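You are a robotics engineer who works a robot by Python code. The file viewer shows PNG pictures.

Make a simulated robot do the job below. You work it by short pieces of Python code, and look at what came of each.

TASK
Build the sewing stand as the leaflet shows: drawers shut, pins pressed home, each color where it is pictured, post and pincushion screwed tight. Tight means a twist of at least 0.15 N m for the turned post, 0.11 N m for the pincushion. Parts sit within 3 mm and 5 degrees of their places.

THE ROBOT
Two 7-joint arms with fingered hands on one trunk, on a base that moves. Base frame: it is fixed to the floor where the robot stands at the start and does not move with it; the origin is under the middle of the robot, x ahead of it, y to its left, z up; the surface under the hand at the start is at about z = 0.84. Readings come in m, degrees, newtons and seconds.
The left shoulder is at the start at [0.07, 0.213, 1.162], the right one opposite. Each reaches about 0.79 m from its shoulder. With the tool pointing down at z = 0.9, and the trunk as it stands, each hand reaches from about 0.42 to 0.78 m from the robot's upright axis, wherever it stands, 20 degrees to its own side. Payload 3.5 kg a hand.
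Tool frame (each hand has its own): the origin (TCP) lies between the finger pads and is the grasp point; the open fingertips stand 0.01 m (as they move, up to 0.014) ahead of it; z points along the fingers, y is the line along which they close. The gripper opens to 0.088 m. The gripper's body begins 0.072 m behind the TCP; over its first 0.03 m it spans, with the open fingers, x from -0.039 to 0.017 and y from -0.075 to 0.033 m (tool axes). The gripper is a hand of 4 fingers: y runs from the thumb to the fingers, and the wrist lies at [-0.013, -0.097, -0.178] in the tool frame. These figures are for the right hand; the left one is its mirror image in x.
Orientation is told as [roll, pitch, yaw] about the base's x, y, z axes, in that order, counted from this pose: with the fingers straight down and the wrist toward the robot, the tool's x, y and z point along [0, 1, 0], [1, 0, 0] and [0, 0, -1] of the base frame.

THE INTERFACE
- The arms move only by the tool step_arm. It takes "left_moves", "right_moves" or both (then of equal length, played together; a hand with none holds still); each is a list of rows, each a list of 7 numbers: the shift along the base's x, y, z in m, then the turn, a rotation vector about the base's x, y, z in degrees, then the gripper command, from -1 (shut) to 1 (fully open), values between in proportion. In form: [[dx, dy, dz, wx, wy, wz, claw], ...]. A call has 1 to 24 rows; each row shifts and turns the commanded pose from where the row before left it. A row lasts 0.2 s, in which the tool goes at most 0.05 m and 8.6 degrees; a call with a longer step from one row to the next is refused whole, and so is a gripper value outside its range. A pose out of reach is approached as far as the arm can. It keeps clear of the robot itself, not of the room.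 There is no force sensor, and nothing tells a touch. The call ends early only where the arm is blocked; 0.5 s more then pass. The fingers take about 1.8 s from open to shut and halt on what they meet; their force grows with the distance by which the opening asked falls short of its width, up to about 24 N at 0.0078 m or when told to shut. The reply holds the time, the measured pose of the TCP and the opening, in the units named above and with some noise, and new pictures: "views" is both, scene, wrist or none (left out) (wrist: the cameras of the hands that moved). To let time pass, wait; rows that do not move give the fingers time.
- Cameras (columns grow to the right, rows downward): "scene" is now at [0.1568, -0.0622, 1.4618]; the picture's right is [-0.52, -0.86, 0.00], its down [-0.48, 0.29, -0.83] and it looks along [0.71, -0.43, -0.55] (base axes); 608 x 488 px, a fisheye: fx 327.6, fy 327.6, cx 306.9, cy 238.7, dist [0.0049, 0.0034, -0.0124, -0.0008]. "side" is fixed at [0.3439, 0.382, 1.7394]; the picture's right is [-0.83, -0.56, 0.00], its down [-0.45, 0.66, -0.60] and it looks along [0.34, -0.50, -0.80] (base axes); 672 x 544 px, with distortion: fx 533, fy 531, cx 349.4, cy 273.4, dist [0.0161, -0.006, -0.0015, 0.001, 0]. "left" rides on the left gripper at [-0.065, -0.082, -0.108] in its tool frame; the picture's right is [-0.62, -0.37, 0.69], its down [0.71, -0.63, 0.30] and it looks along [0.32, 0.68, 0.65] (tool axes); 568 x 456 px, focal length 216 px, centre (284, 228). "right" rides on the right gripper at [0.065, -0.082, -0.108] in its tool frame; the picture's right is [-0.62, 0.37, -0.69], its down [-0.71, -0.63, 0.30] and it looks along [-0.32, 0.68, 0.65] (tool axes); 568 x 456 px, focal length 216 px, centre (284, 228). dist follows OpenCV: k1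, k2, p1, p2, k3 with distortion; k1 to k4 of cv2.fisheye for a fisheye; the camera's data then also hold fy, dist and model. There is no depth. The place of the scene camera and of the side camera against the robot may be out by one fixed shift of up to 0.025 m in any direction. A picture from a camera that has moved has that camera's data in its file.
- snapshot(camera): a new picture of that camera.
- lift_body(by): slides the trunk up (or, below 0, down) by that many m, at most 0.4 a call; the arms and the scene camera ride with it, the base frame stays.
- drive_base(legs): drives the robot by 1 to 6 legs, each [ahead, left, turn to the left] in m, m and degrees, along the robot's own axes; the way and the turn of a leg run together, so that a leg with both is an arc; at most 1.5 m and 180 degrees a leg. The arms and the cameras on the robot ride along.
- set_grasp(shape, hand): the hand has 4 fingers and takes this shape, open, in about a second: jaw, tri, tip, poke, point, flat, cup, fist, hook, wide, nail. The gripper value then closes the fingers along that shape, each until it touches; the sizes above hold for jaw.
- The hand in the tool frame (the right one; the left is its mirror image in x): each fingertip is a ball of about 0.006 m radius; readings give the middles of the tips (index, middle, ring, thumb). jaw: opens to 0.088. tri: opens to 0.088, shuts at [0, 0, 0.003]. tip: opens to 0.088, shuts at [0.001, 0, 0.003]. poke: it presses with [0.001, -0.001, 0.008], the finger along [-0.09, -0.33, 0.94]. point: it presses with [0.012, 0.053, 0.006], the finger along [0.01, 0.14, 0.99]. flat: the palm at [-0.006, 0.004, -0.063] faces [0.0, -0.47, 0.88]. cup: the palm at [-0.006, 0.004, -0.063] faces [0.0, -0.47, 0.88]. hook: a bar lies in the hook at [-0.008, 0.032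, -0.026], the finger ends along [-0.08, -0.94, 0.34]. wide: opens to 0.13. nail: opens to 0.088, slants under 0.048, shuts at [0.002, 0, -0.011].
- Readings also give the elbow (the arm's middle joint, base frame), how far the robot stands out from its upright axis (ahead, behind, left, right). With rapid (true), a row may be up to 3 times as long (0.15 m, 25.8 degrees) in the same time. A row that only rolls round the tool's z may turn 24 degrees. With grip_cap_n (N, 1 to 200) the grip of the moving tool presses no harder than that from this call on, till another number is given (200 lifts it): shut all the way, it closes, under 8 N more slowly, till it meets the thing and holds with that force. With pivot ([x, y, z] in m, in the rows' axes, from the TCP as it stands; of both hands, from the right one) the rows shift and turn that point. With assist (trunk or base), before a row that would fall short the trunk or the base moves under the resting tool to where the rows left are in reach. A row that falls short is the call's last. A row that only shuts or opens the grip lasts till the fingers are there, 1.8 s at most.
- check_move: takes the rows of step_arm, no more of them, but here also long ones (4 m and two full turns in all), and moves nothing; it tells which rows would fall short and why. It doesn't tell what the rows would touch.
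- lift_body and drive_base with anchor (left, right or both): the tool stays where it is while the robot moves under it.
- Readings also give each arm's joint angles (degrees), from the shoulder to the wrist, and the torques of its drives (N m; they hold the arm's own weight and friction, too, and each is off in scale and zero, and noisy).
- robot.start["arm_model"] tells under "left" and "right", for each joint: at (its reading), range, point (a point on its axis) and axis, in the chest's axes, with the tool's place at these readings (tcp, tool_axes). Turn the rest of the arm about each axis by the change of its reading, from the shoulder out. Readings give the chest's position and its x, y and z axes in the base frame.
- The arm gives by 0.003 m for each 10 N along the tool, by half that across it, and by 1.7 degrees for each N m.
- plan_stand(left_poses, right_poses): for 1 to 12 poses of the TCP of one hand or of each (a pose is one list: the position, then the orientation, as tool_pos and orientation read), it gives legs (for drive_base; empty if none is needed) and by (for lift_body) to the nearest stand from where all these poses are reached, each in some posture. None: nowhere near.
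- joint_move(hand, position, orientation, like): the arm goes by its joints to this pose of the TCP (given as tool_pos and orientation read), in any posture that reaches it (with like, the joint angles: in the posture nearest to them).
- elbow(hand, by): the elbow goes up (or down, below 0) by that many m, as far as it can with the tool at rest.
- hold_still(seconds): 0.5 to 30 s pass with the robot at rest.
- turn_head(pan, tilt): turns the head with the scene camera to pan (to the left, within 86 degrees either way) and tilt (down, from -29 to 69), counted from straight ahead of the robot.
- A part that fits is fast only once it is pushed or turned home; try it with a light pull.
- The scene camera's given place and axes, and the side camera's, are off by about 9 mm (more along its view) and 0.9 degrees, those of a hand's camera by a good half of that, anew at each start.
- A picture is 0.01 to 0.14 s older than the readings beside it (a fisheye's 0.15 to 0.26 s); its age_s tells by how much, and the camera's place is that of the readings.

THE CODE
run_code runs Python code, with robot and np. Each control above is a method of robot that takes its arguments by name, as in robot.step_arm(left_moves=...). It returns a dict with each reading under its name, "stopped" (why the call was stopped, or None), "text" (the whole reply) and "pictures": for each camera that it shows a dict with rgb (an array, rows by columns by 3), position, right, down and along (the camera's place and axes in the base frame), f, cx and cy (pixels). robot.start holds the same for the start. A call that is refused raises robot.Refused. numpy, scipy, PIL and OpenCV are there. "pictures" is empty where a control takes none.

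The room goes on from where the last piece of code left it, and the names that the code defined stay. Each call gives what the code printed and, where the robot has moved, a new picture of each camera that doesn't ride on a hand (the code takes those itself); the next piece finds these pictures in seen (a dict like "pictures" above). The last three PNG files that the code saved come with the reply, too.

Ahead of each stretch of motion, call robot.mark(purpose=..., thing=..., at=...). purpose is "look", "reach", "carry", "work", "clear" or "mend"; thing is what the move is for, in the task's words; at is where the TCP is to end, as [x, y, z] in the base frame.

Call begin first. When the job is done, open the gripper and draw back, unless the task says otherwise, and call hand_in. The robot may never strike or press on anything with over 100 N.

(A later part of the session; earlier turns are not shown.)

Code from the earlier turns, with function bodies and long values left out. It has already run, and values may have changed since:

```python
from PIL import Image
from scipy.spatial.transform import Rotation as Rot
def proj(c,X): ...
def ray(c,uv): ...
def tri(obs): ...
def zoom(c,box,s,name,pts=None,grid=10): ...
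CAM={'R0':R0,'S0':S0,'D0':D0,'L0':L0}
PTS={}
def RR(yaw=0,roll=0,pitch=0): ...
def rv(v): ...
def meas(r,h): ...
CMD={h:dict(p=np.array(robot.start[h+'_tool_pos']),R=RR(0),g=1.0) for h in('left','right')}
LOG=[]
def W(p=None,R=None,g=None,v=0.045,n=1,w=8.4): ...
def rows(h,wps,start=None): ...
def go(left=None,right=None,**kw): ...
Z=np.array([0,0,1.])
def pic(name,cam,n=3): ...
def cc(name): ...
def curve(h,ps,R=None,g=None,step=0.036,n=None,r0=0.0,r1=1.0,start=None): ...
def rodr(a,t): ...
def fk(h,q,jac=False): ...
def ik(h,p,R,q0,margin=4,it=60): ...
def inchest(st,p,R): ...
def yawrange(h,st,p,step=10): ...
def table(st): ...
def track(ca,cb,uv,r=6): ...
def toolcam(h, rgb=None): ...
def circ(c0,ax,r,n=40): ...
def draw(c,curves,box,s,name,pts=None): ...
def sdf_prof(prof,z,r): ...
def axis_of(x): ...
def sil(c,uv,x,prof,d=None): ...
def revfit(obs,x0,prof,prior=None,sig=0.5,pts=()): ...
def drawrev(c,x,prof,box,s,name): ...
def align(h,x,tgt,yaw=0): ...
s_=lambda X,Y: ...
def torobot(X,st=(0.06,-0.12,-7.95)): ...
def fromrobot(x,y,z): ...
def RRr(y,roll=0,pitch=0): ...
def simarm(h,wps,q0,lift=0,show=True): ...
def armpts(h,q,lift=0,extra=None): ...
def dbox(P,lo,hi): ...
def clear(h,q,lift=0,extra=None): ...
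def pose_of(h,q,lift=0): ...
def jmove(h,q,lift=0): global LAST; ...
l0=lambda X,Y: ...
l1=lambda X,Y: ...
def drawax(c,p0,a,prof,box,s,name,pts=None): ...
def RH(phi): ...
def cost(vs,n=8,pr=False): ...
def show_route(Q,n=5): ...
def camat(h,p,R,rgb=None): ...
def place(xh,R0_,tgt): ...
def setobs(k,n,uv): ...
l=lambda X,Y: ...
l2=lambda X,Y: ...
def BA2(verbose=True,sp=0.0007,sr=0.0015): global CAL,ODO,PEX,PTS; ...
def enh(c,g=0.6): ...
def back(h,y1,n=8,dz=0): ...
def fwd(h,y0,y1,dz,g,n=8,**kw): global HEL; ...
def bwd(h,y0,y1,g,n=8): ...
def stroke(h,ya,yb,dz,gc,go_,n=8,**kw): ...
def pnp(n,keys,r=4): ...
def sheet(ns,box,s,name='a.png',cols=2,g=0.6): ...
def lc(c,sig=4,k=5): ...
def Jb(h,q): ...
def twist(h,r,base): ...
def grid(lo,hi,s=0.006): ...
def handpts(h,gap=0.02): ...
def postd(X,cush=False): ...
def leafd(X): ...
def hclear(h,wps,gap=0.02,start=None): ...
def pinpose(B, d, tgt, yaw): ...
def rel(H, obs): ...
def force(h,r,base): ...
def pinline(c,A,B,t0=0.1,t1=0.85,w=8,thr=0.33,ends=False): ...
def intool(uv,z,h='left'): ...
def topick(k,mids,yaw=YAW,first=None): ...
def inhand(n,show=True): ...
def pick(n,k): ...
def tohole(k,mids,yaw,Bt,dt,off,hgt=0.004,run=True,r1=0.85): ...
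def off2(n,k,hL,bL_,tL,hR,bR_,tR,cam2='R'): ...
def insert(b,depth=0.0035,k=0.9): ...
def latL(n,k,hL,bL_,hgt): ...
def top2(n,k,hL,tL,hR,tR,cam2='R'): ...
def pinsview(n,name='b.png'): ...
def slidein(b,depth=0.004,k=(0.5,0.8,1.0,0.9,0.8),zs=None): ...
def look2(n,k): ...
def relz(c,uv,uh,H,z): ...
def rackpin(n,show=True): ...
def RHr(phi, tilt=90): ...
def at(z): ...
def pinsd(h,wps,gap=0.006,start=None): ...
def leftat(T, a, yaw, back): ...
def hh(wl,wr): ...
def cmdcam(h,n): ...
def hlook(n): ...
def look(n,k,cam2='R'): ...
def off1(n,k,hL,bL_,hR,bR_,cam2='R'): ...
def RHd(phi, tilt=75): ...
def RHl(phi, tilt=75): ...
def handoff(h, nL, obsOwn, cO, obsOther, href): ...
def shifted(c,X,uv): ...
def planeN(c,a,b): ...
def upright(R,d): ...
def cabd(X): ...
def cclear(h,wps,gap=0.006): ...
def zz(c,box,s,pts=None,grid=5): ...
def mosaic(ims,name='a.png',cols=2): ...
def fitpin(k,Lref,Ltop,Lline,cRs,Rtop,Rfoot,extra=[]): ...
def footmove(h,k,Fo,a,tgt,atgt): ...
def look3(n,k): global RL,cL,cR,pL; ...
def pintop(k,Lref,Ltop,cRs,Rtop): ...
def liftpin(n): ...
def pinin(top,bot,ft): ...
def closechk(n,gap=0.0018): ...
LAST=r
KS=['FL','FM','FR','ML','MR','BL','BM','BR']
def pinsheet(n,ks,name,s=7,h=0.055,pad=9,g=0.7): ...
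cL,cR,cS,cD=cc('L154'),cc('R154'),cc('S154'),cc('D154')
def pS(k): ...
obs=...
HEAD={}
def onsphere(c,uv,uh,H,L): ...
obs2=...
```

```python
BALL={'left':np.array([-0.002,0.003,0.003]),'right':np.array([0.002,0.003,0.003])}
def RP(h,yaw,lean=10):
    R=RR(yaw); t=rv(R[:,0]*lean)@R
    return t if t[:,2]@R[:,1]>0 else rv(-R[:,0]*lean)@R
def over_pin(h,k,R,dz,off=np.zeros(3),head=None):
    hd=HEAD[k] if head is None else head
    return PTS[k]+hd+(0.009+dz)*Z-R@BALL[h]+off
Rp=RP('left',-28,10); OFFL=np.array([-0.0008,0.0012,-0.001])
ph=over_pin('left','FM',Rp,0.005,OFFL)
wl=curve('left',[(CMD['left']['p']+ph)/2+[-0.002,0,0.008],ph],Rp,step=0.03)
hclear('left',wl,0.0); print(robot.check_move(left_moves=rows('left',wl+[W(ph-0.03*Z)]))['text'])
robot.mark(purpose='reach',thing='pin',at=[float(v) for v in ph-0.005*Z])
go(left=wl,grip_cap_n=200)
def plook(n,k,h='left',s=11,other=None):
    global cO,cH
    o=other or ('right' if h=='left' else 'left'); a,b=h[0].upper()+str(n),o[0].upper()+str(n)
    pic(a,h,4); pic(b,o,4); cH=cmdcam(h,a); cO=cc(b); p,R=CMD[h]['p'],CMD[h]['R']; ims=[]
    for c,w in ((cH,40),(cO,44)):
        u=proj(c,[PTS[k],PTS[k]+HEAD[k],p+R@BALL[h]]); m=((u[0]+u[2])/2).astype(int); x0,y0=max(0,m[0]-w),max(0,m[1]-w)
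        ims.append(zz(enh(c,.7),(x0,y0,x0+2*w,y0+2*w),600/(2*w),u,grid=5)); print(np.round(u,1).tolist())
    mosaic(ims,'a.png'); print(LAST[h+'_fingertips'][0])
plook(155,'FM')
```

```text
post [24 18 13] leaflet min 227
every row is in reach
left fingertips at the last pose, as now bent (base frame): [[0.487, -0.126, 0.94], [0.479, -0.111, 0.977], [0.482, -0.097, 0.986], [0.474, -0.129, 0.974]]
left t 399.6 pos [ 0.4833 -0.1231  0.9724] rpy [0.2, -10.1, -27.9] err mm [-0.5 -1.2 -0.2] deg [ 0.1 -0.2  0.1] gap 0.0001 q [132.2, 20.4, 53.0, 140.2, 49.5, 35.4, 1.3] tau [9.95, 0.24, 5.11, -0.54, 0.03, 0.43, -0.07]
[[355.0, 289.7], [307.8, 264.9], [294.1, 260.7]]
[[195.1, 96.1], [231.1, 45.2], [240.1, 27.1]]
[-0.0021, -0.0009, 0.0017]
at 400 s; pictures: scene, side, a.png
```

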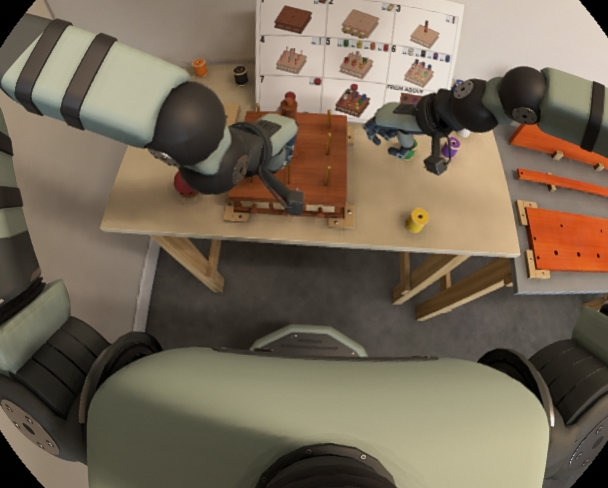

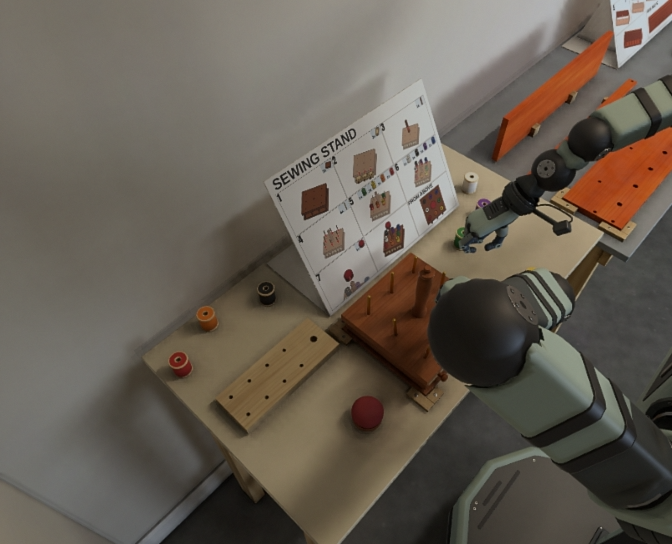

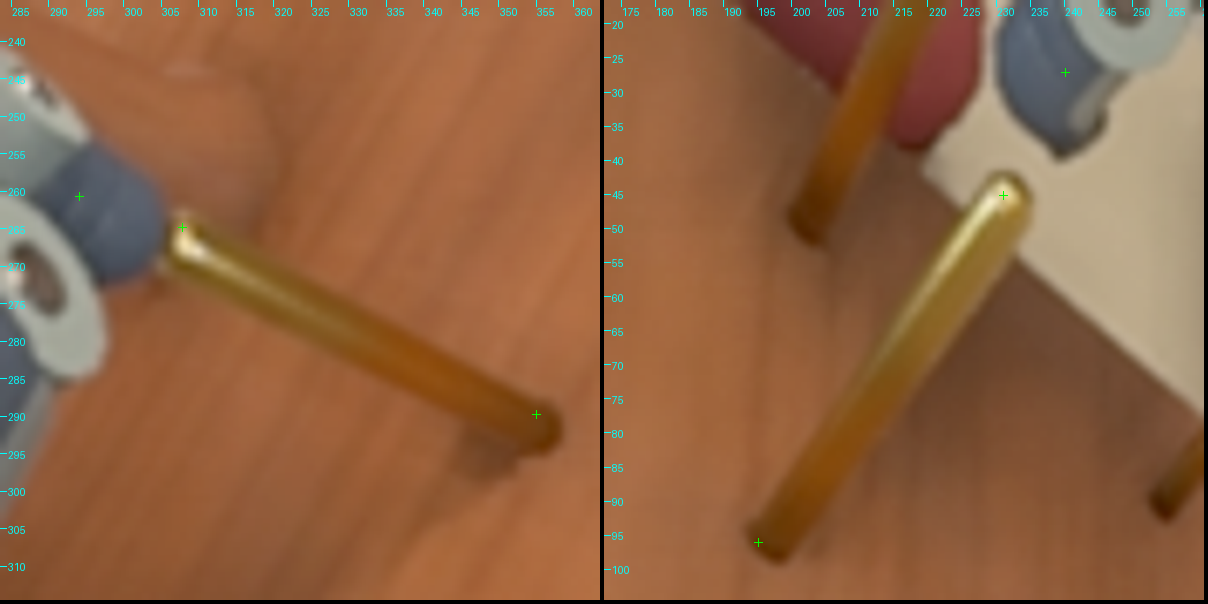

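```python
def ballline(c,X,r):
    d=X-c['position']; d/=np.linalg.norm(d); u=np.cross(d,Z); u/=np.linalg.norm(u); v=np.cross(d,u); t=np.linspace(0,2*np.pi,20,endpoint=False)
    return proj(c,X+r*(np.outer(np.cos(t),u)+np.outer(np.sin(t),v)))
cHs=shifted(cH,PTS['FM'],(355.0,291.3)); cOs=shifted(cO,PTS['FM'],(197.1,96.8))
Hd,e=tri([(cHs,(308.5,266.7)),(cOs,(231.3,45.6))]); print('head',np.round((Hd-PTS['FM'])*1000,1),e)
Bc,e=tri([(cHs,(297.0,264.2)),(cOs,(237.3,28.5))]); print('ball-head',np.round((Bc-Hd)*1000,1),e)
mosaic([zz(enh(cH,.7),(282,248,320,282),16,list(ballline(cHs,Bc,0.006))+list(ballline(cHs,Hd,0.003))),zz(enh(cO,.7),(220,10,258,54),14,list(ballline(cOs,Bc,0.006))+list(ballline(cOs,Hd,0.003)))],'a.png')
```

```text
head [ 0.5 -2.4 56.7] [array([0.5, 0.2]), array([ 0.5, -0.1])]
ball-head [-1.7  1.6 11.2] [array([0.8, 0.3]), array([ 0.8, -0.2])]
at 400 s; pictures: a.png
```

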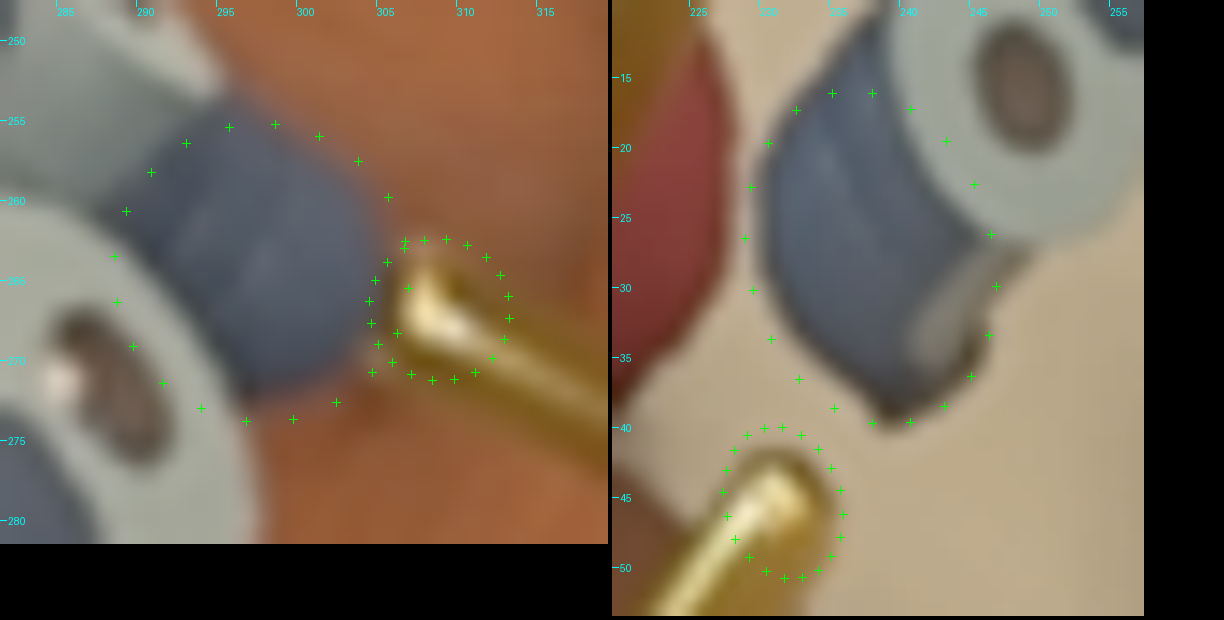

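```python
BALL={'left':np.array([-0.0018,0.0,0.002]),'right':np.array([0.0018,0.0,0.002])}
b0=np.array(LAST['left_joint torques']); p0=CMD['left']['p'].copy()
pc=p0+np.array([0.0014,-0.0019,-0.0035]); ax=np.array([-0.0004,0.002,0])
robot.mark(purpose='work',thing='pin',at=[float(v) for v in pc+ax-0.009*Z])
go(left=[W(pc+0.001*Z),W(pc-0.0015*Z+0.2*ax),W(pc-0.004*Z+0.7*ax),W(pc-0.0075*Z+ax),W(pc-0.011*Z+ax)],grip_cap_n=200)
force('left',LAST,b0); plook(156,'FM')
```

```text
left t 400.9 pos [ 0.4855 -0.1228  0.9631] rpy [-0.3, -10.5, -27.8] err mm [ 0.7 -1.   5. ] deg [-0.5 -0.3  0.1] gap 0.0001 q [130.2, 20.2, 51.9, 139.5, 48.6, 38.0, 0.3] tau [6.25, 0.36, 2.72, 0.93, 0.01, -0.66, -0.21]
F [  0.6  -0.6 -10. ] res [ 0.7 -2.2  0.6 -0.6  0.9 -0.7  1.5]
[[347.6, 286.3], [296.2, 259.4], [297.6, 265.2]]
[[195.7, 96.1], [231.6, 45.4], [227.4, 41.4]]
[-0.003, 0.0016, 0.0024]
at 401 s; pictures: scene, side, a.png
```

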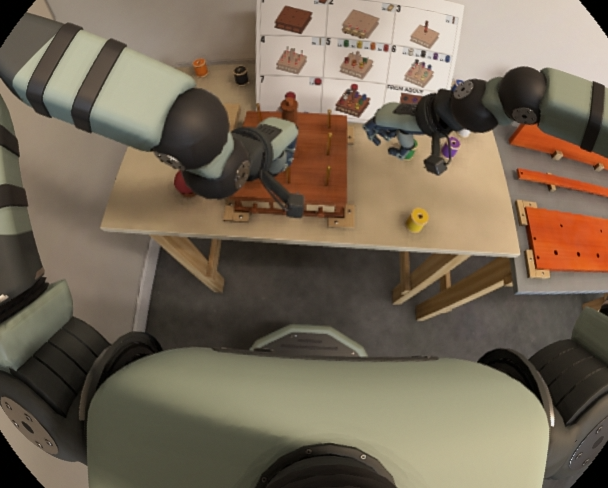

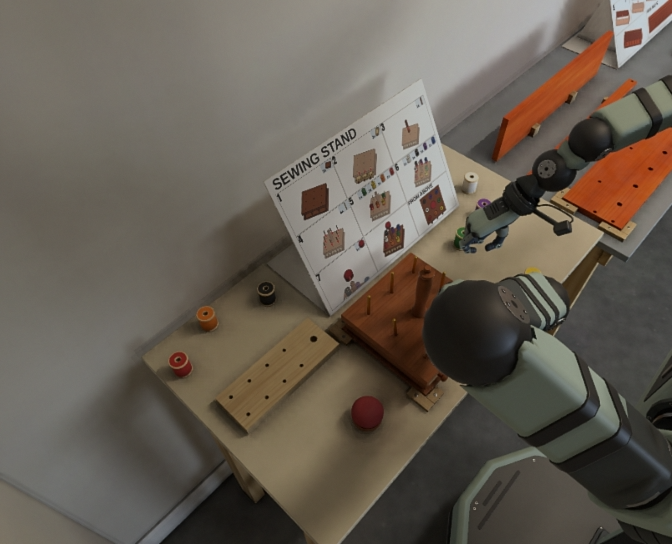

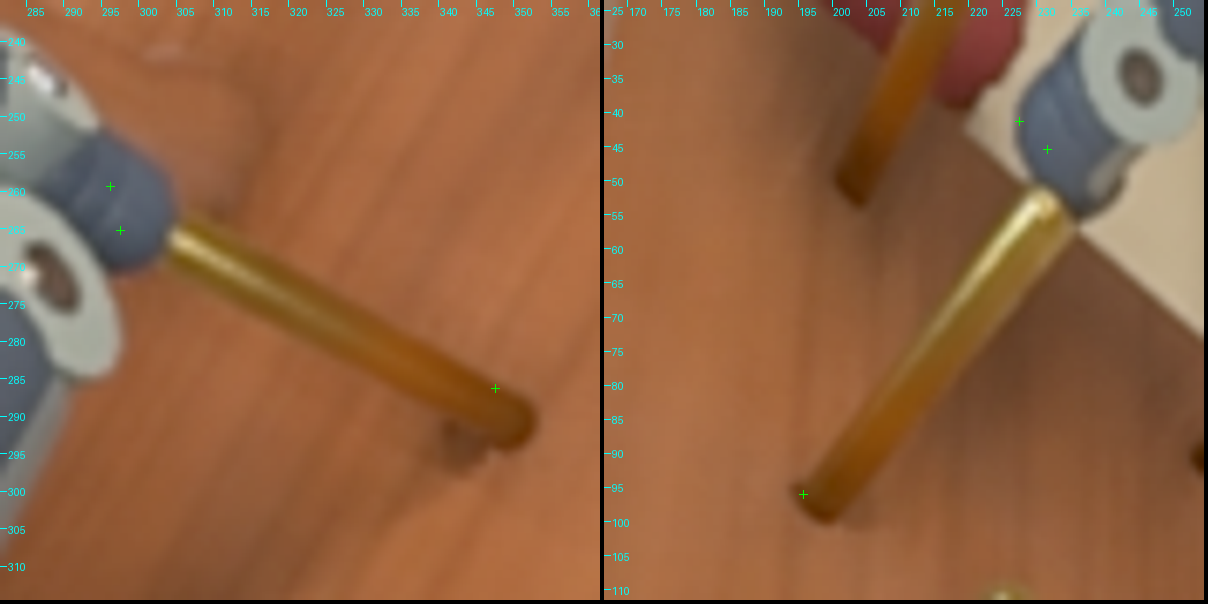

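```python
cHs=shifted(cH,PTS['FM'],(349.3,290.5)); cOs=shifted(cO,PTS['FM'],(197.4,97.0))
Hd,e=tri([(cHs,(305.0,266.2)),(cOs,(230.7,55.0))]); hd=Hd-PTS['FM']; print('head',np.round(hd*1000,1),e)
p0=CMD['left']['p'].copy(); ax=-0.9*hd*[1,1,0]
go(left=[W(p0+0.6*ax-0.003*Z),W(p0+ax-0.006*Z)],grip_cap_n=200)
force('left',LAST,b0); plook(157,'FM')
```

```text
head [ 2.7 -2.6 50.3] [array([-0.8, -0.3]), array([-0.7,  0.2])]
left t 401.8 pos [ 0.4826 -0.1201  0.9583] rpy [-0.2, -10.6, -27.7] err mm [ 0.1 -0.6  6.2] deg [-0.5 -0.4  0.3] gap 0.0001 q [129.4, 20.1, 51.3, 140.1, 48.5, 39.5, 0.5] tau [6.1, -0.76, 2.69, 0.99, 0.07, -0.93, -0.16]
F [  0.2  -0.5 -11.1] res [ 0.1 -0.2  0.1 -0.1  0.  -0.1 -0. ]
[[342.3, 280.2], [289.6, 252.0], [298.0, 265.1]]
[[195.6, 96.1], [231.5, 45.3], [219.9, 43.7]]
[-0.0021, -0.0003, 0.0024]
at 402 s; pictures: scene, side, a.png
```

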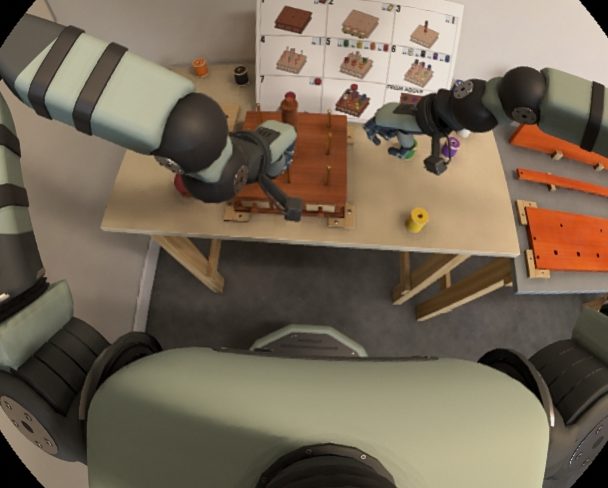

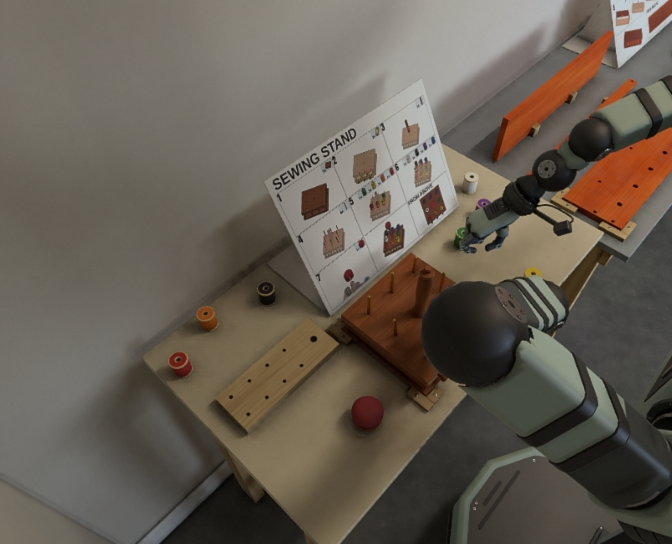

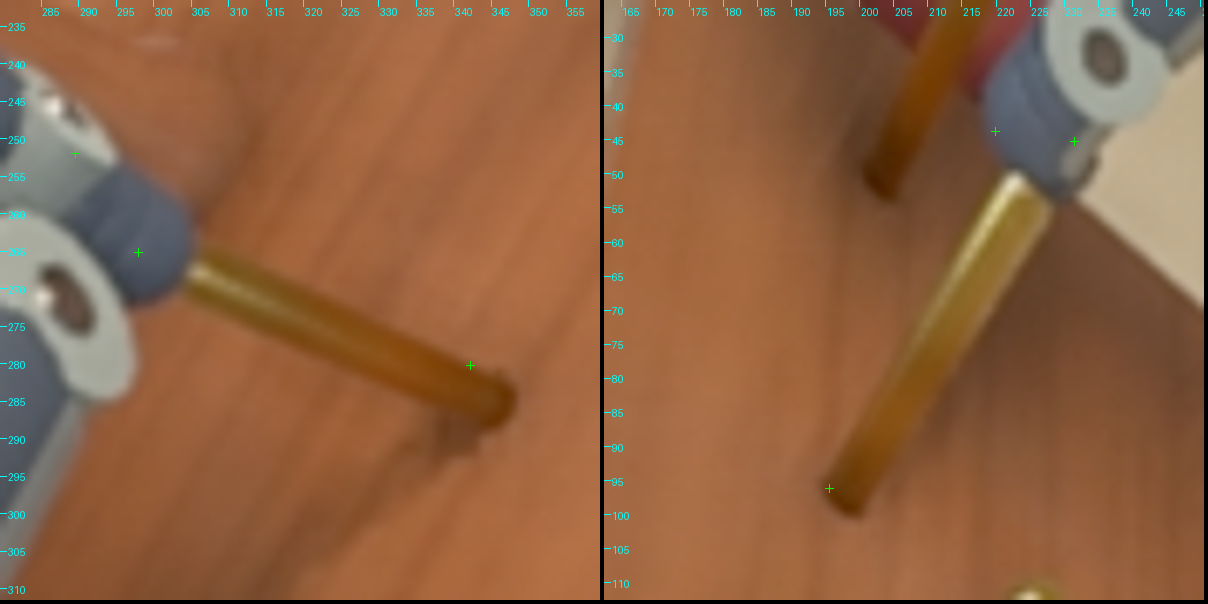

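```python
cHs=shifted(cH,PTS['FM'],(344.8,284.8)); cOs=shifted(cO,PTS['FM'],(197.6,97.2))
Hd,e=tri([(cHs,(304.6,266.5)),(cOs,(223.8,53.6))]); hd=Hd-PTS['FM']; print('head',np.round(hd*1000,1),e)
p0=CMD['left']['p'].copy(); ax=-0.7*hd*[1,1,0]
go(left=[W(p0+0.6*ax-0.004*Z),W(p0+ax-0.008*Z)],grip_cap_n=200)
force('left',LAST,b0); plook(158,'FM')
```

```text
head [-0.8  0.2 46.5] [array([-0.8, -0.3]), array([-0.7,  0.2])]
left t 402.4 pos [ 0.4827 -0.1231  0.9571] rpy [-0.3, -11.4, -27.6] err mm [-0.3 -3.5 13. ] deg [-0.9 -1.1  0.3] gap 0.0001 q [128.7, 19.8, 51.0, 139.5, 48.1, 40.6, 0.1] tau [0.39, -1.31, -1.65, 3.09, 0.38, -3.04, -0.38]
F [  1.   -0.2 -28. ] res [-0.1 -2.   0.8 -0.   0.9 -0.1  1.1]
[[337.8, 280.0], [283.0, 251.1], [300.0, 267.9]]
[[197.6, 97.8], [233.5, 48.2], [217.4, 55.8]]
[-0.0016, -0.0002, 0.0019]
at 403 s; pictures: scene, side, a.png
```

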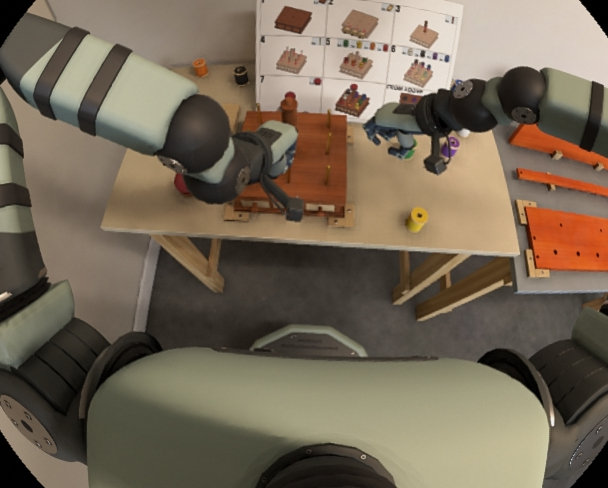

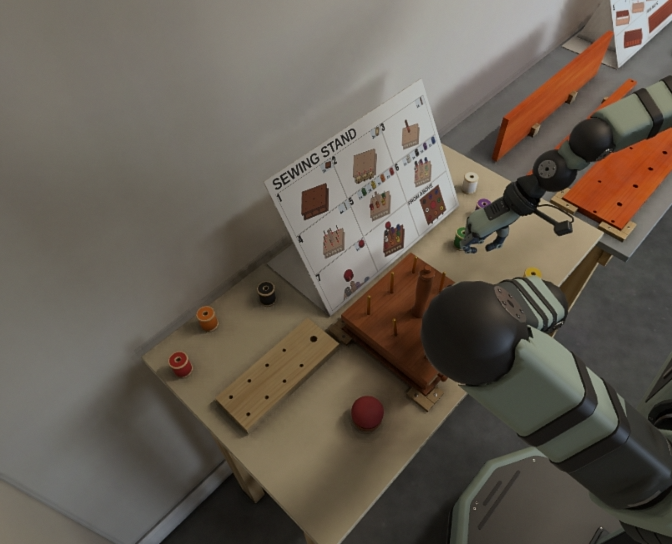

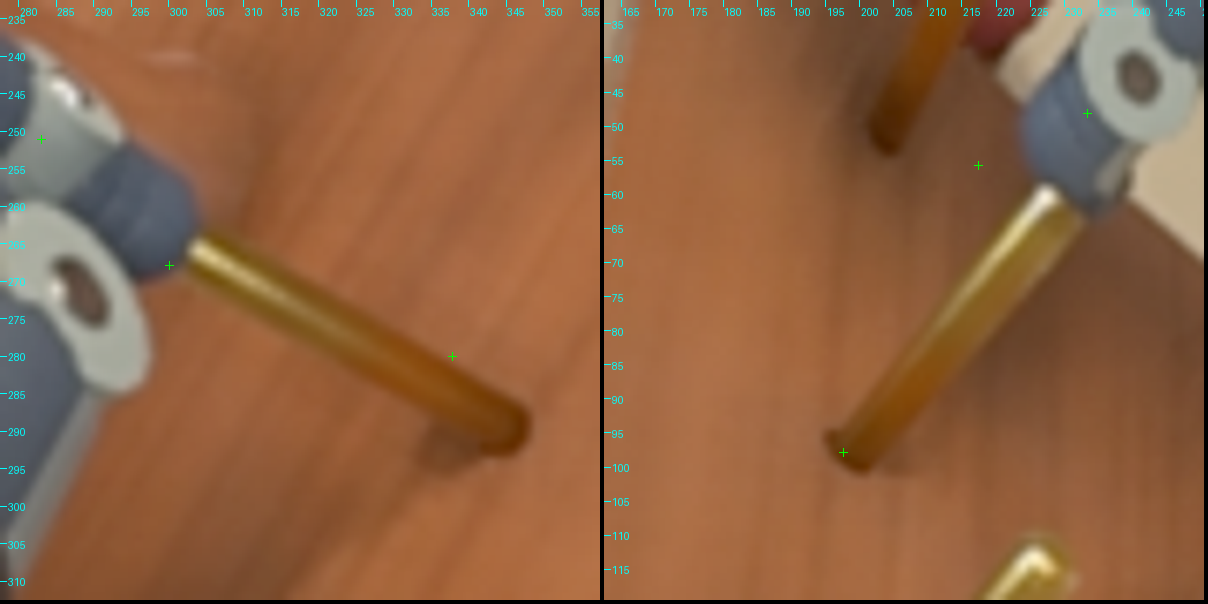

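```python
p0=CMD['left']['p'].copy(); Rp=CMD['left']['R'].copy()
a=HEAD['FL']=np.array([-0.0046,-0.0095,0.0565]); a=a/np.linalg.norm(a)
OFFL=np.array([0.0,0.001,-0.0015])
ph=PTS['FL']+HEAD['FL']+0.009*a+0.005*Z-Rp@BALL['left']+OFFL
robot.mark(purpose='clear',thing='pin',at=[float(v) for v in p0+0.03*Z])
go(left=[W(p0+0.012*Z),W(p0+0.028*Z)],quiet=True)
r=robot.set_grasp(shape='poke',hand='right'); LAST=r; CMD['right']['g']=1.0
wl=curve('left',[(CMD['left']['p']+ph)/2+[0,0,0.008],ph+0.004*Z],Rp,step=0.03)+[W(ph)]
RpR=RP('right',48,8); phR=over_pin('right','FR',RpR,0.005)
wr=curve('right',[np.array([0.495,-0.245,0.975]),phR+0.004*Z],RpR,step=0.03)+[W(phR)]
hclear('right',wr,0.0); pinsd('right',wr,0.0); hh(wl,wr)
robot.mark(purpose='reach',thing='pin',at=[float(v) for v in ph-0.005*Z])
go(left=wl,right=wr,grip_cap_n=200)
plook(159,'FL')
pinsheet('L159',['FM','FR'],'b.png',7,h=0.046); pinsheet('R159',['FM','FR'],'c.png',7,h=0.046)
```

```text
post [87 73 59 48 39 39] leaflet min 170
pins [49 50 27  9  6  2]
hands [95 96 88 68 54 55]
left t 407.0 pos [ 0.4905 -0.0678  0.9716] rpy [-0.1, -10.0, -27.8] err mm [ 0.2 -0.5  0.6] deg [-0.1  0.   0.2] gap 0.0001 q [132.9, 37.2, 48.5, 144.1, 45.3, 36.0, -15.1] tau [9.15, -1.57, 5.31, -0.41, -0.33, 0.38, -0.04]
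right t 407.0 pos [ 0.4776 -0.1923  0.9672] rpy [-0.3, -7.9, 47.8] err mm [ 0.5 -0.3 -2.5] deg [-0.3 -0.2 -0.2] gap 0.0 q [122.0, 33.5, 55.5, 128.1, 24.6, 14.2, -57.5] tau [10.57, -0.75, 5.33, -1.65, -1.06, 0.09, 0.03]
[[346.2, 299.3], [307.7, 270.1], [295.6, 264.0]]
[[224.8, 170.3], [257.1, 145.3], [265.7, 137.4]]
[-0.0017, 0.001, 0.0023]
at 407 s; pictures: scene, side, a.png, b.png, c.png
```

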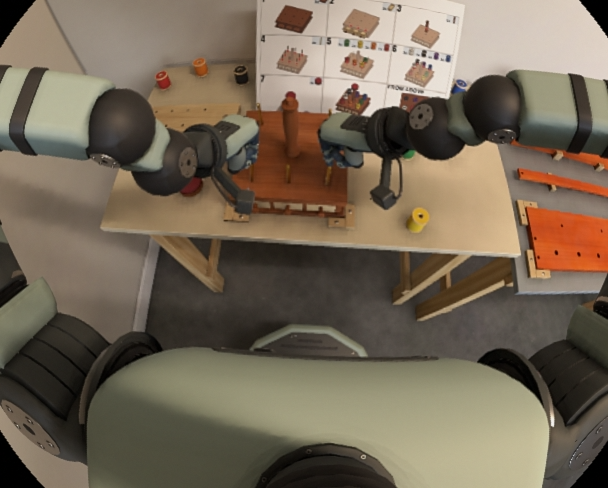

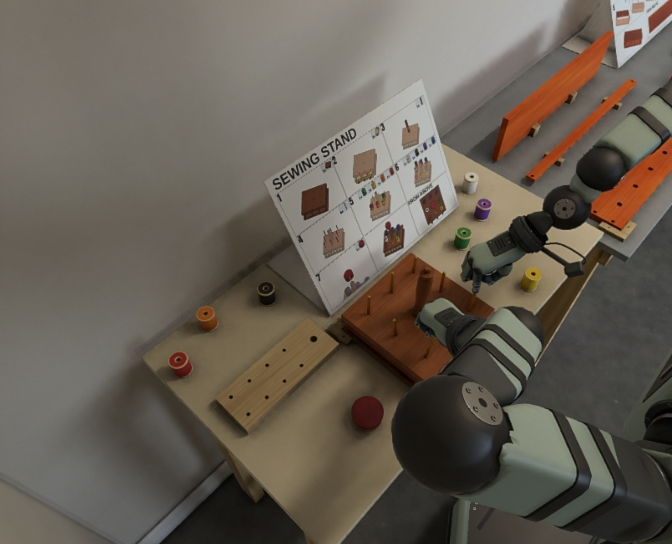

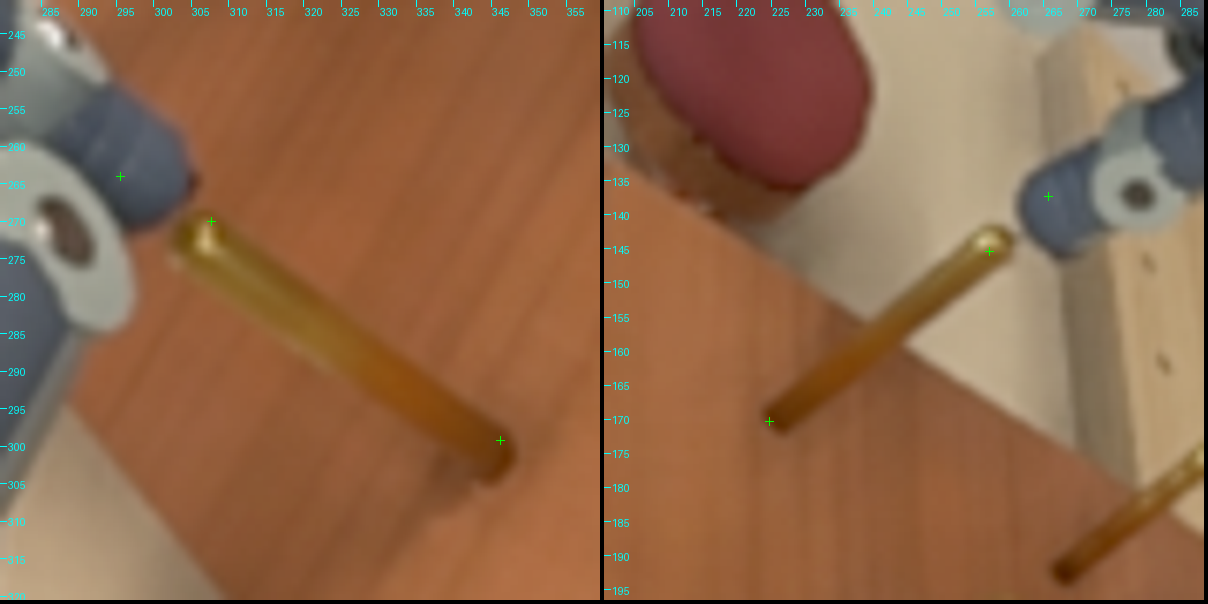

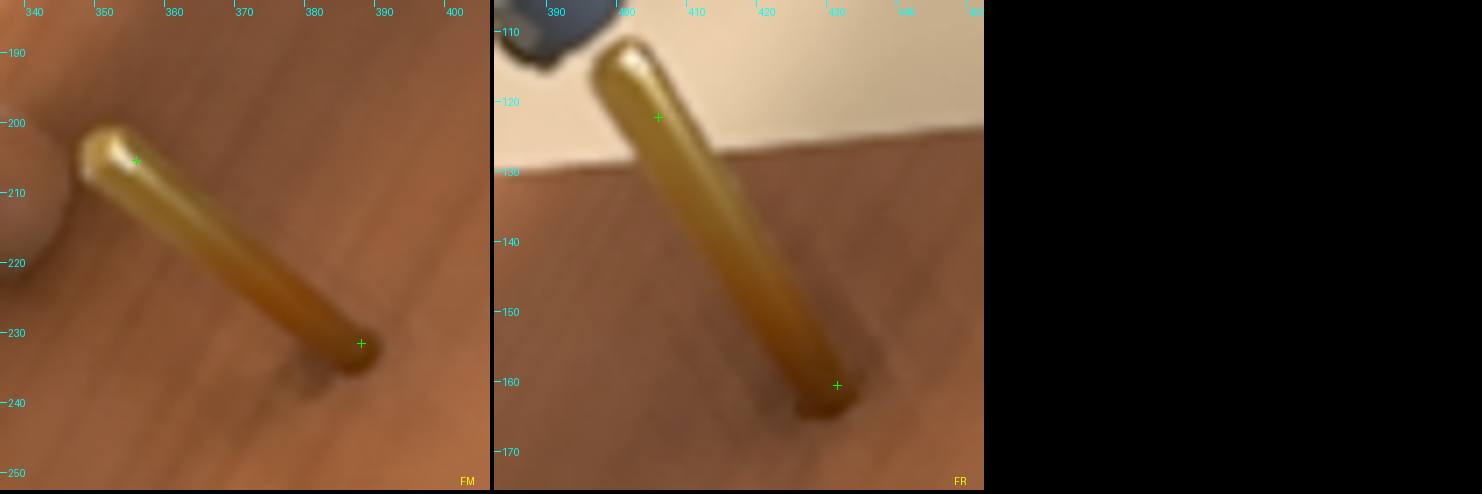

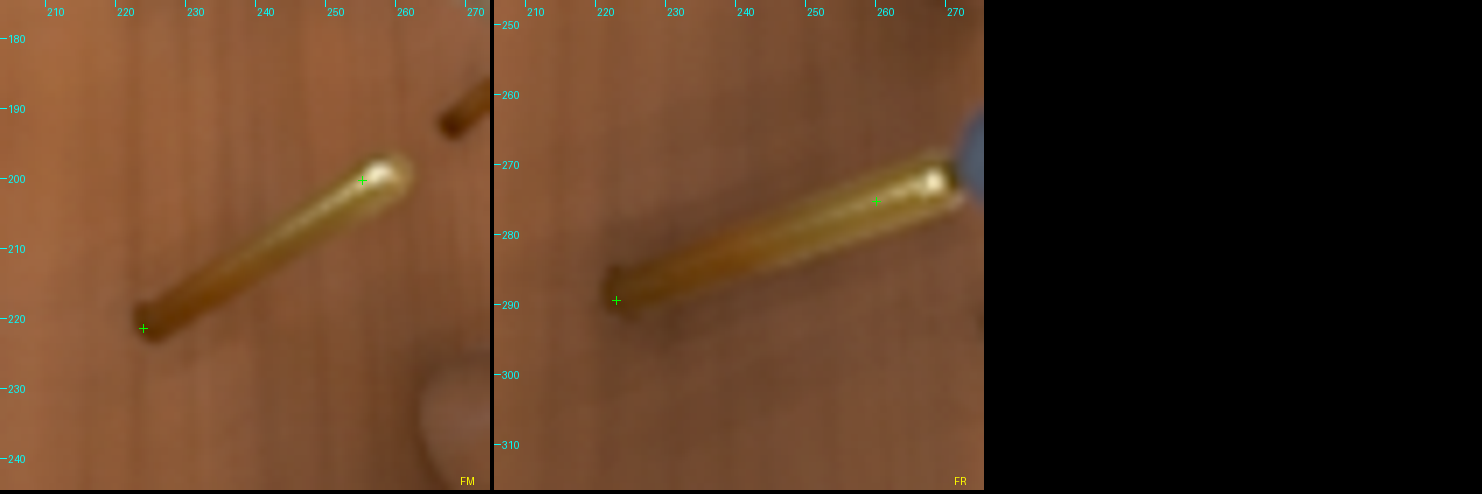

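```python
def stereo(k,n,footL,footR,pts):
    cl=shifted(cmdcam('left','L%d'%n),PTS[k],footL); cr=shifted(cmdcam('right','R%d'%n),PTS[k],footR); out=[]
    for a,b in pts:
        X,e=tri([(cl,a),(cr,b)]); out.append(X-PTS[k]); print(k,np.round((X-PTS[k])*1000,1),e)
    return out
stereo('FM',159,(387.4,232.6),(225.0,220.4),[((352.0,204.7),(258.8,199.8))])
hd,bl=stereo('FL',159,(344.8,301.2),(226.0,170.0),[((306.5,272.5),(257.3,144.5)),((296.2,263.2),(266.7,139.6))]); print(np.round((bl-hd)*1000,1))
plook(160,'FR',h='right')
```

```text
FM [ 2.4 -0.5 47.1] [array([0.2, 0.1]), array([ 0.1, -0. ])]
FL [-5.2 -9.3 56.6] [array([0.2, 0.1]), array([ 0.1, -0. ])]
FL [ -4.8 -12.1  68. ] [array([-0.1, -0.1]), array([-0.1, -0. ])]
[ 0.4 -2.8 11.4]
[[222.8, 288.7], [267.2, 273.1], [281.7, 267.5]]
[[431.6, 160.6], [401.4, 113.2], [391.3, 98.0]]
[0.0022, 0.0007, 0.0028]
at 407 s; pictures: a.png
```

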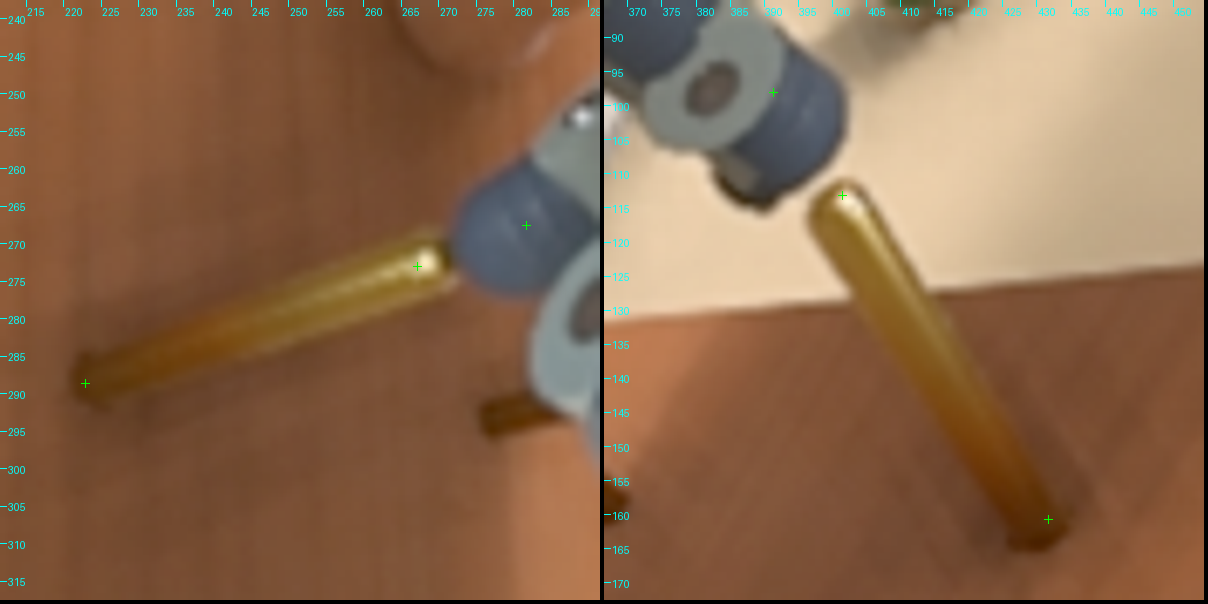

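```python
p0=CMD['left']['p'].copy(); b0=np.array(LAST['left_joint torques'])
pc=p0+(np.array([-0.0003,-0.0014,0.0088])-(bl-hd)); dr=-hd*[1,1,0]
robot.mark(purpose='work',thing='pin',at=[float(v) for v in pc+dr-0.01*Z])
go(left=[W(pc),W(pc-0.0018*Z+0.1*dr),W(pc-0.0016*Z+0.4*dr),W(pc-0.0016*Z+0.7*dr),W(pc-0.002*Z+dr)],grip_cap_n=200)
force('left',LAST,b0); HEAD['FL']=np.array([0,0,0.056]); plook(161,'FL')
```

```text
left t 408.8 pos [ 0.4952 -0.0563  0.9673] rpy [-0.1, -10.0, -27.8] err mm [0.4 0.3 0.9] deg [-0.1  0.   0.2] gap 0.0001 q [132.0, 41.1, 47.3, 143.4, 43.4, 36.1, -20.7] tau [8.47, -2.11, 5.5, -0.25, -0.3, 0.28, -0.02]
F [ 0.2 -0.5 -1.2] res [ 0.6  0.8 -1.  -0.1 -0.5 -0.1 -0.4]
[[352.8, 287.9], [304.6, 266.2], [296.0, 263.6]]
[[225.0, 170.7], [258.8, 140.5], [263.9, 134.4]]
[-0.0022, -0.0001, 0.0025]
at 409 s; pictures: scene, side, a.png
```

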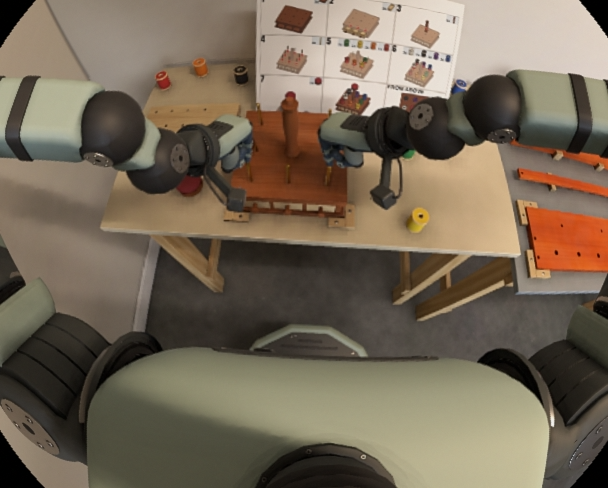

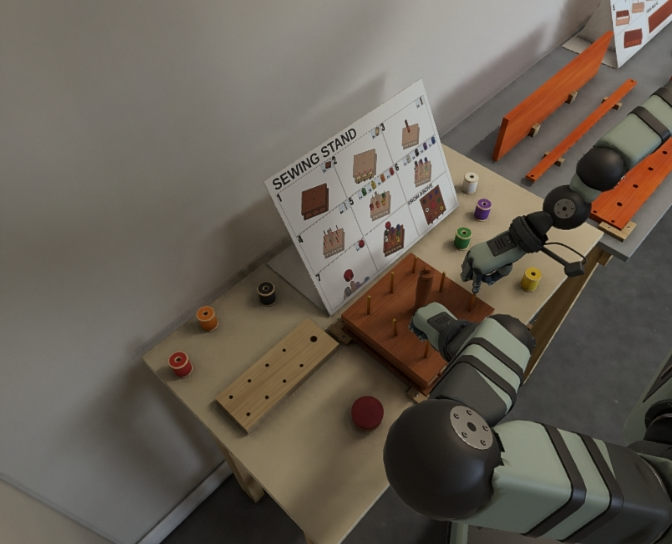

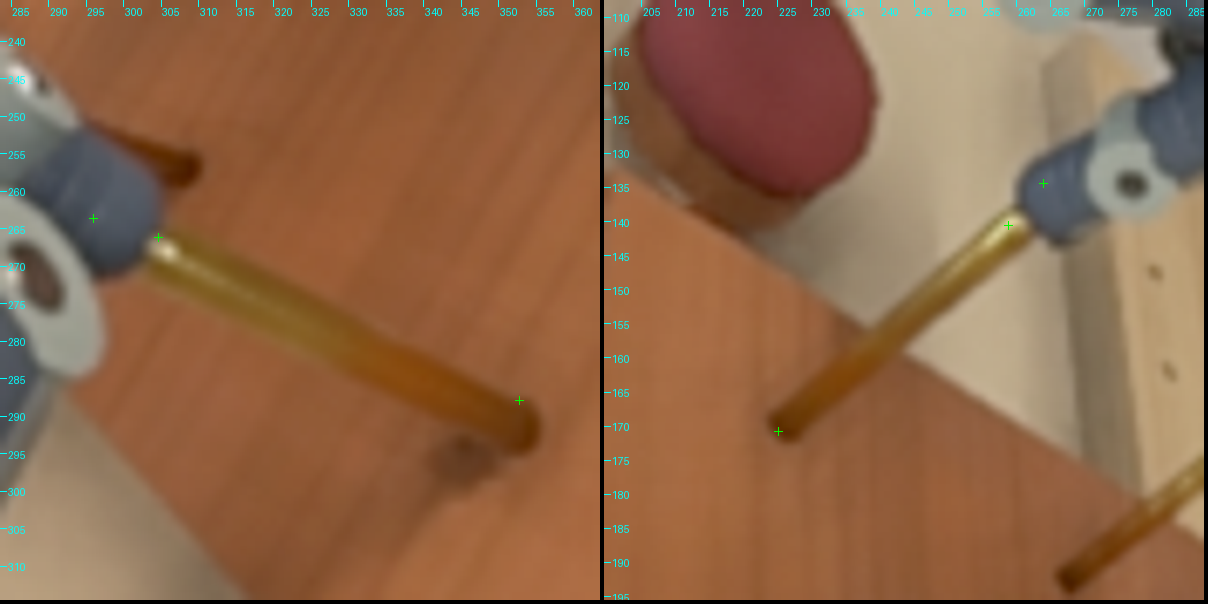

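```python
hdL,blL=stereo('FL',161,(352.3,291.2),(226.1,169.7),[((304.5,268.0),(259.8,141.2)),((296.0,262.8),(265.6,137.6))]); print(np.round((blL-hdL)*1000,1))
hdR,blR=stereo('FR',160,(429.8,161.8),(224.0,288.2),[((401.0,115.5),(267.8,272.6)),((393.3,103.0),(280.8,268.2))]); print(np.round((blR-hdR)*1000,1))
cl=shifted(cmdcam('left','L160'),PTS['FR'],(429.8,161.8)); cr=shifted(cmdcam('right','R160'),PTS['FR'],(224.0,288.2))
mosaic([zz(enh(CAM['L160'],.7),(375,85,415,125),14,list(ballline(cl,PTS['FR']+blR,0.0056))+list(ballline(cl,PTS['FR']+hdR,0.003))),zz(enh(CAM['R160'],.7),(258,250,298,290),14,list(ballline(cr,PTS['FR']+blR,0.0056))+list(ballline(cr,PTS['FR']+hdR,0.003)))],'a.png')
```

```text
FL [ 0.9 -1.  55.3] [array([0.1, 0.1]), array([ 0.1, -0. ])]
FL [ 1.8 -1.7 62.8] [array([0.4, 0.2]), array([ 0.3, -0.1])]
[ 0.9 -0.7  7.5]
FR [ 1.1 -0.6 51.3] [array([-1. , -0.4]), array([-0.9,  0.1])]
FR [ 1.5 -0.8 62.9] [array([-1.9, -0.8]), array([-1.8,  0.2])]
[ 0.4 -0.2 11.6]
at 409 s; pictures: a.png
```

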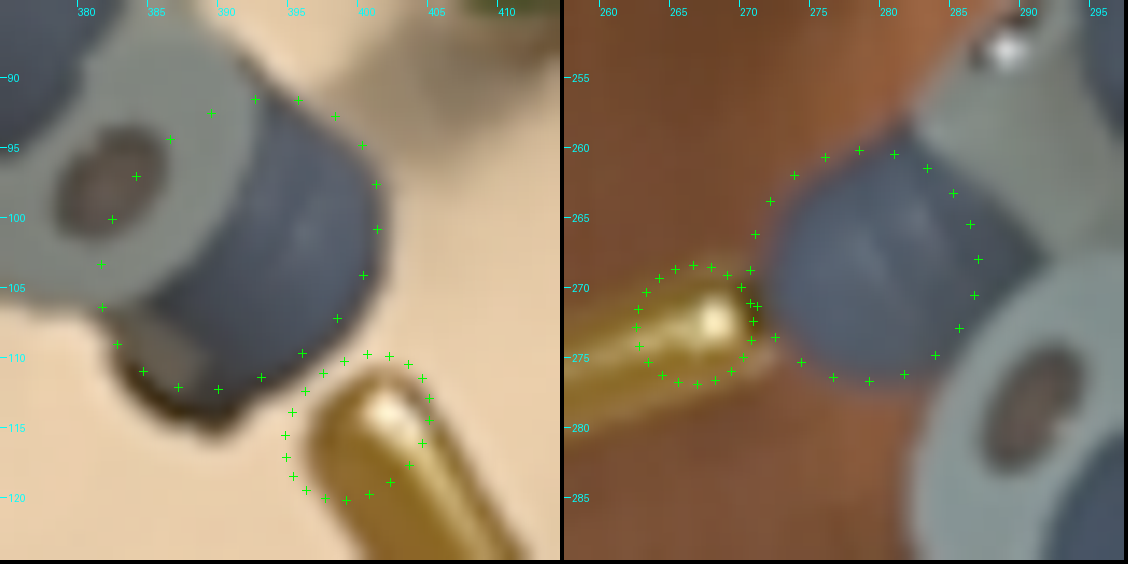

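```python
def pressrows(h,hd,bl,hz=None,Fend=19,kd=0.00018):
    # hd, bl: head and fingertip centre relative to the hole; rows to press to the bottom and on to Fend
    p0,R=CMD[h]['p'].copy(),CMD[h]['R']; y=R[:,1]*[1,1,0]; y/=np.linalg.norm(y)
    gap=(bl-hd)[2]-0.009; c=(hd-bl)*[1,1,0]+0.0005*y
    if gap<0: c=c*0
    trav=(hd[2] if hz is None else hz)-0.047; S=trav+0.006+(Fend-11)/2100+0.0015
    out=[]; pc=p0+c-gap*Z
    if gap>0.001: out.append(W(pc+0.0005*Z))
    s0=max(0,-gap); n=int(np.ceil((S-s0)/0.0042))
    for s in np.linspace(s0,S,n+1)[1:]:
        F=min(s/0.0006,11) if s<trav+0.0075 else 11+(s-trav-0.0075)*2100
        out.append(W(pc-s*Z-hd*[1,1,0]*min(1,(s-s0)/0.005)-kd*F*y))
    return out,pc-hd*[1,1,0]
wl,upL=pressrows('left',hdL,blL,0.0558); wr,upR=pressrows('right',hdR,blR,0.053)
print(len(wl),len(wr),np.round(wl[-1]['p']-CMD['left']['p'],4),np.round(wr[-1]['p']-CMD['right']['p'],4))
bR=np.array(LAST['right_joint torques'])
go(left=wl,right=wr,grip_cap_n=200)
force('left',LAST,b0); force('right',LAST,bR)
HEAD['FL']=np.array([0,0,0.047]); HEAD['FR']=np.array([0,0,0.047])
plook(162,'FL'); Image.open('a.png').save('b.png'); plook(163,'FR','right')
```

```text
5 6 [-0.0039  0.0026 -0.0186] [-0.0034 -0.0014 -0.0199]
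left t 410.5 pos [ 0.4915 -0.0581  0.9611] rpy [-0.4, -11.1, -27.7] err mm [ 0.6 -4.1 13.3] deg [-0.9 -0.8  0.2] gap 0.0001 q [129.6, 41.9, 46.4, 143.3, 41.5, 39.3, -23.2] tau [1.37, -2.7, -1.15, 2.82, 1.43, -2.46, -0.28]
right t 410.5 pos [ 0.4729 -0.1925  0.9599] rpy [-0.2, -8.8, 47.8] err mm [-0.8  0.9 10.1] deg [ 0.5 -0.7 -0.2] gap 0.0 q [120.2, 33.8, 54.4, 128.1, 22.7, 16.1, -59.5] tau [4.33, -3.44, -1.14, 1.09, 2.32, -1.14, -0.14]
F [ -2.6   1.6 -20.7] res [-0.1 -0.1 -0.1  0.2  0.1  0.2  0.3]
F [ -2.5  -2.8 -17. ] res [ 0.   1.4 -1.7  0.2 -0.7  0.1  0.1]
[[339.5, 280.4], [296.9, 261.1], [300.3, 268.5]]
[[229.6, 167.6], [258.4, 141.9], [253.4, 138.0]]
[-0.0022, -0.003, 0.0013]
[[237.3, 283.1], [278.6, 267.0], [276.9, 270.3]]
[[437.6, 142.7], [410.0, 97.4], [416.3, 91.4]]
[0.0025, -0.0033, 0.0006]
at 410 s; pictures: scene, side, b.png, a.png
```

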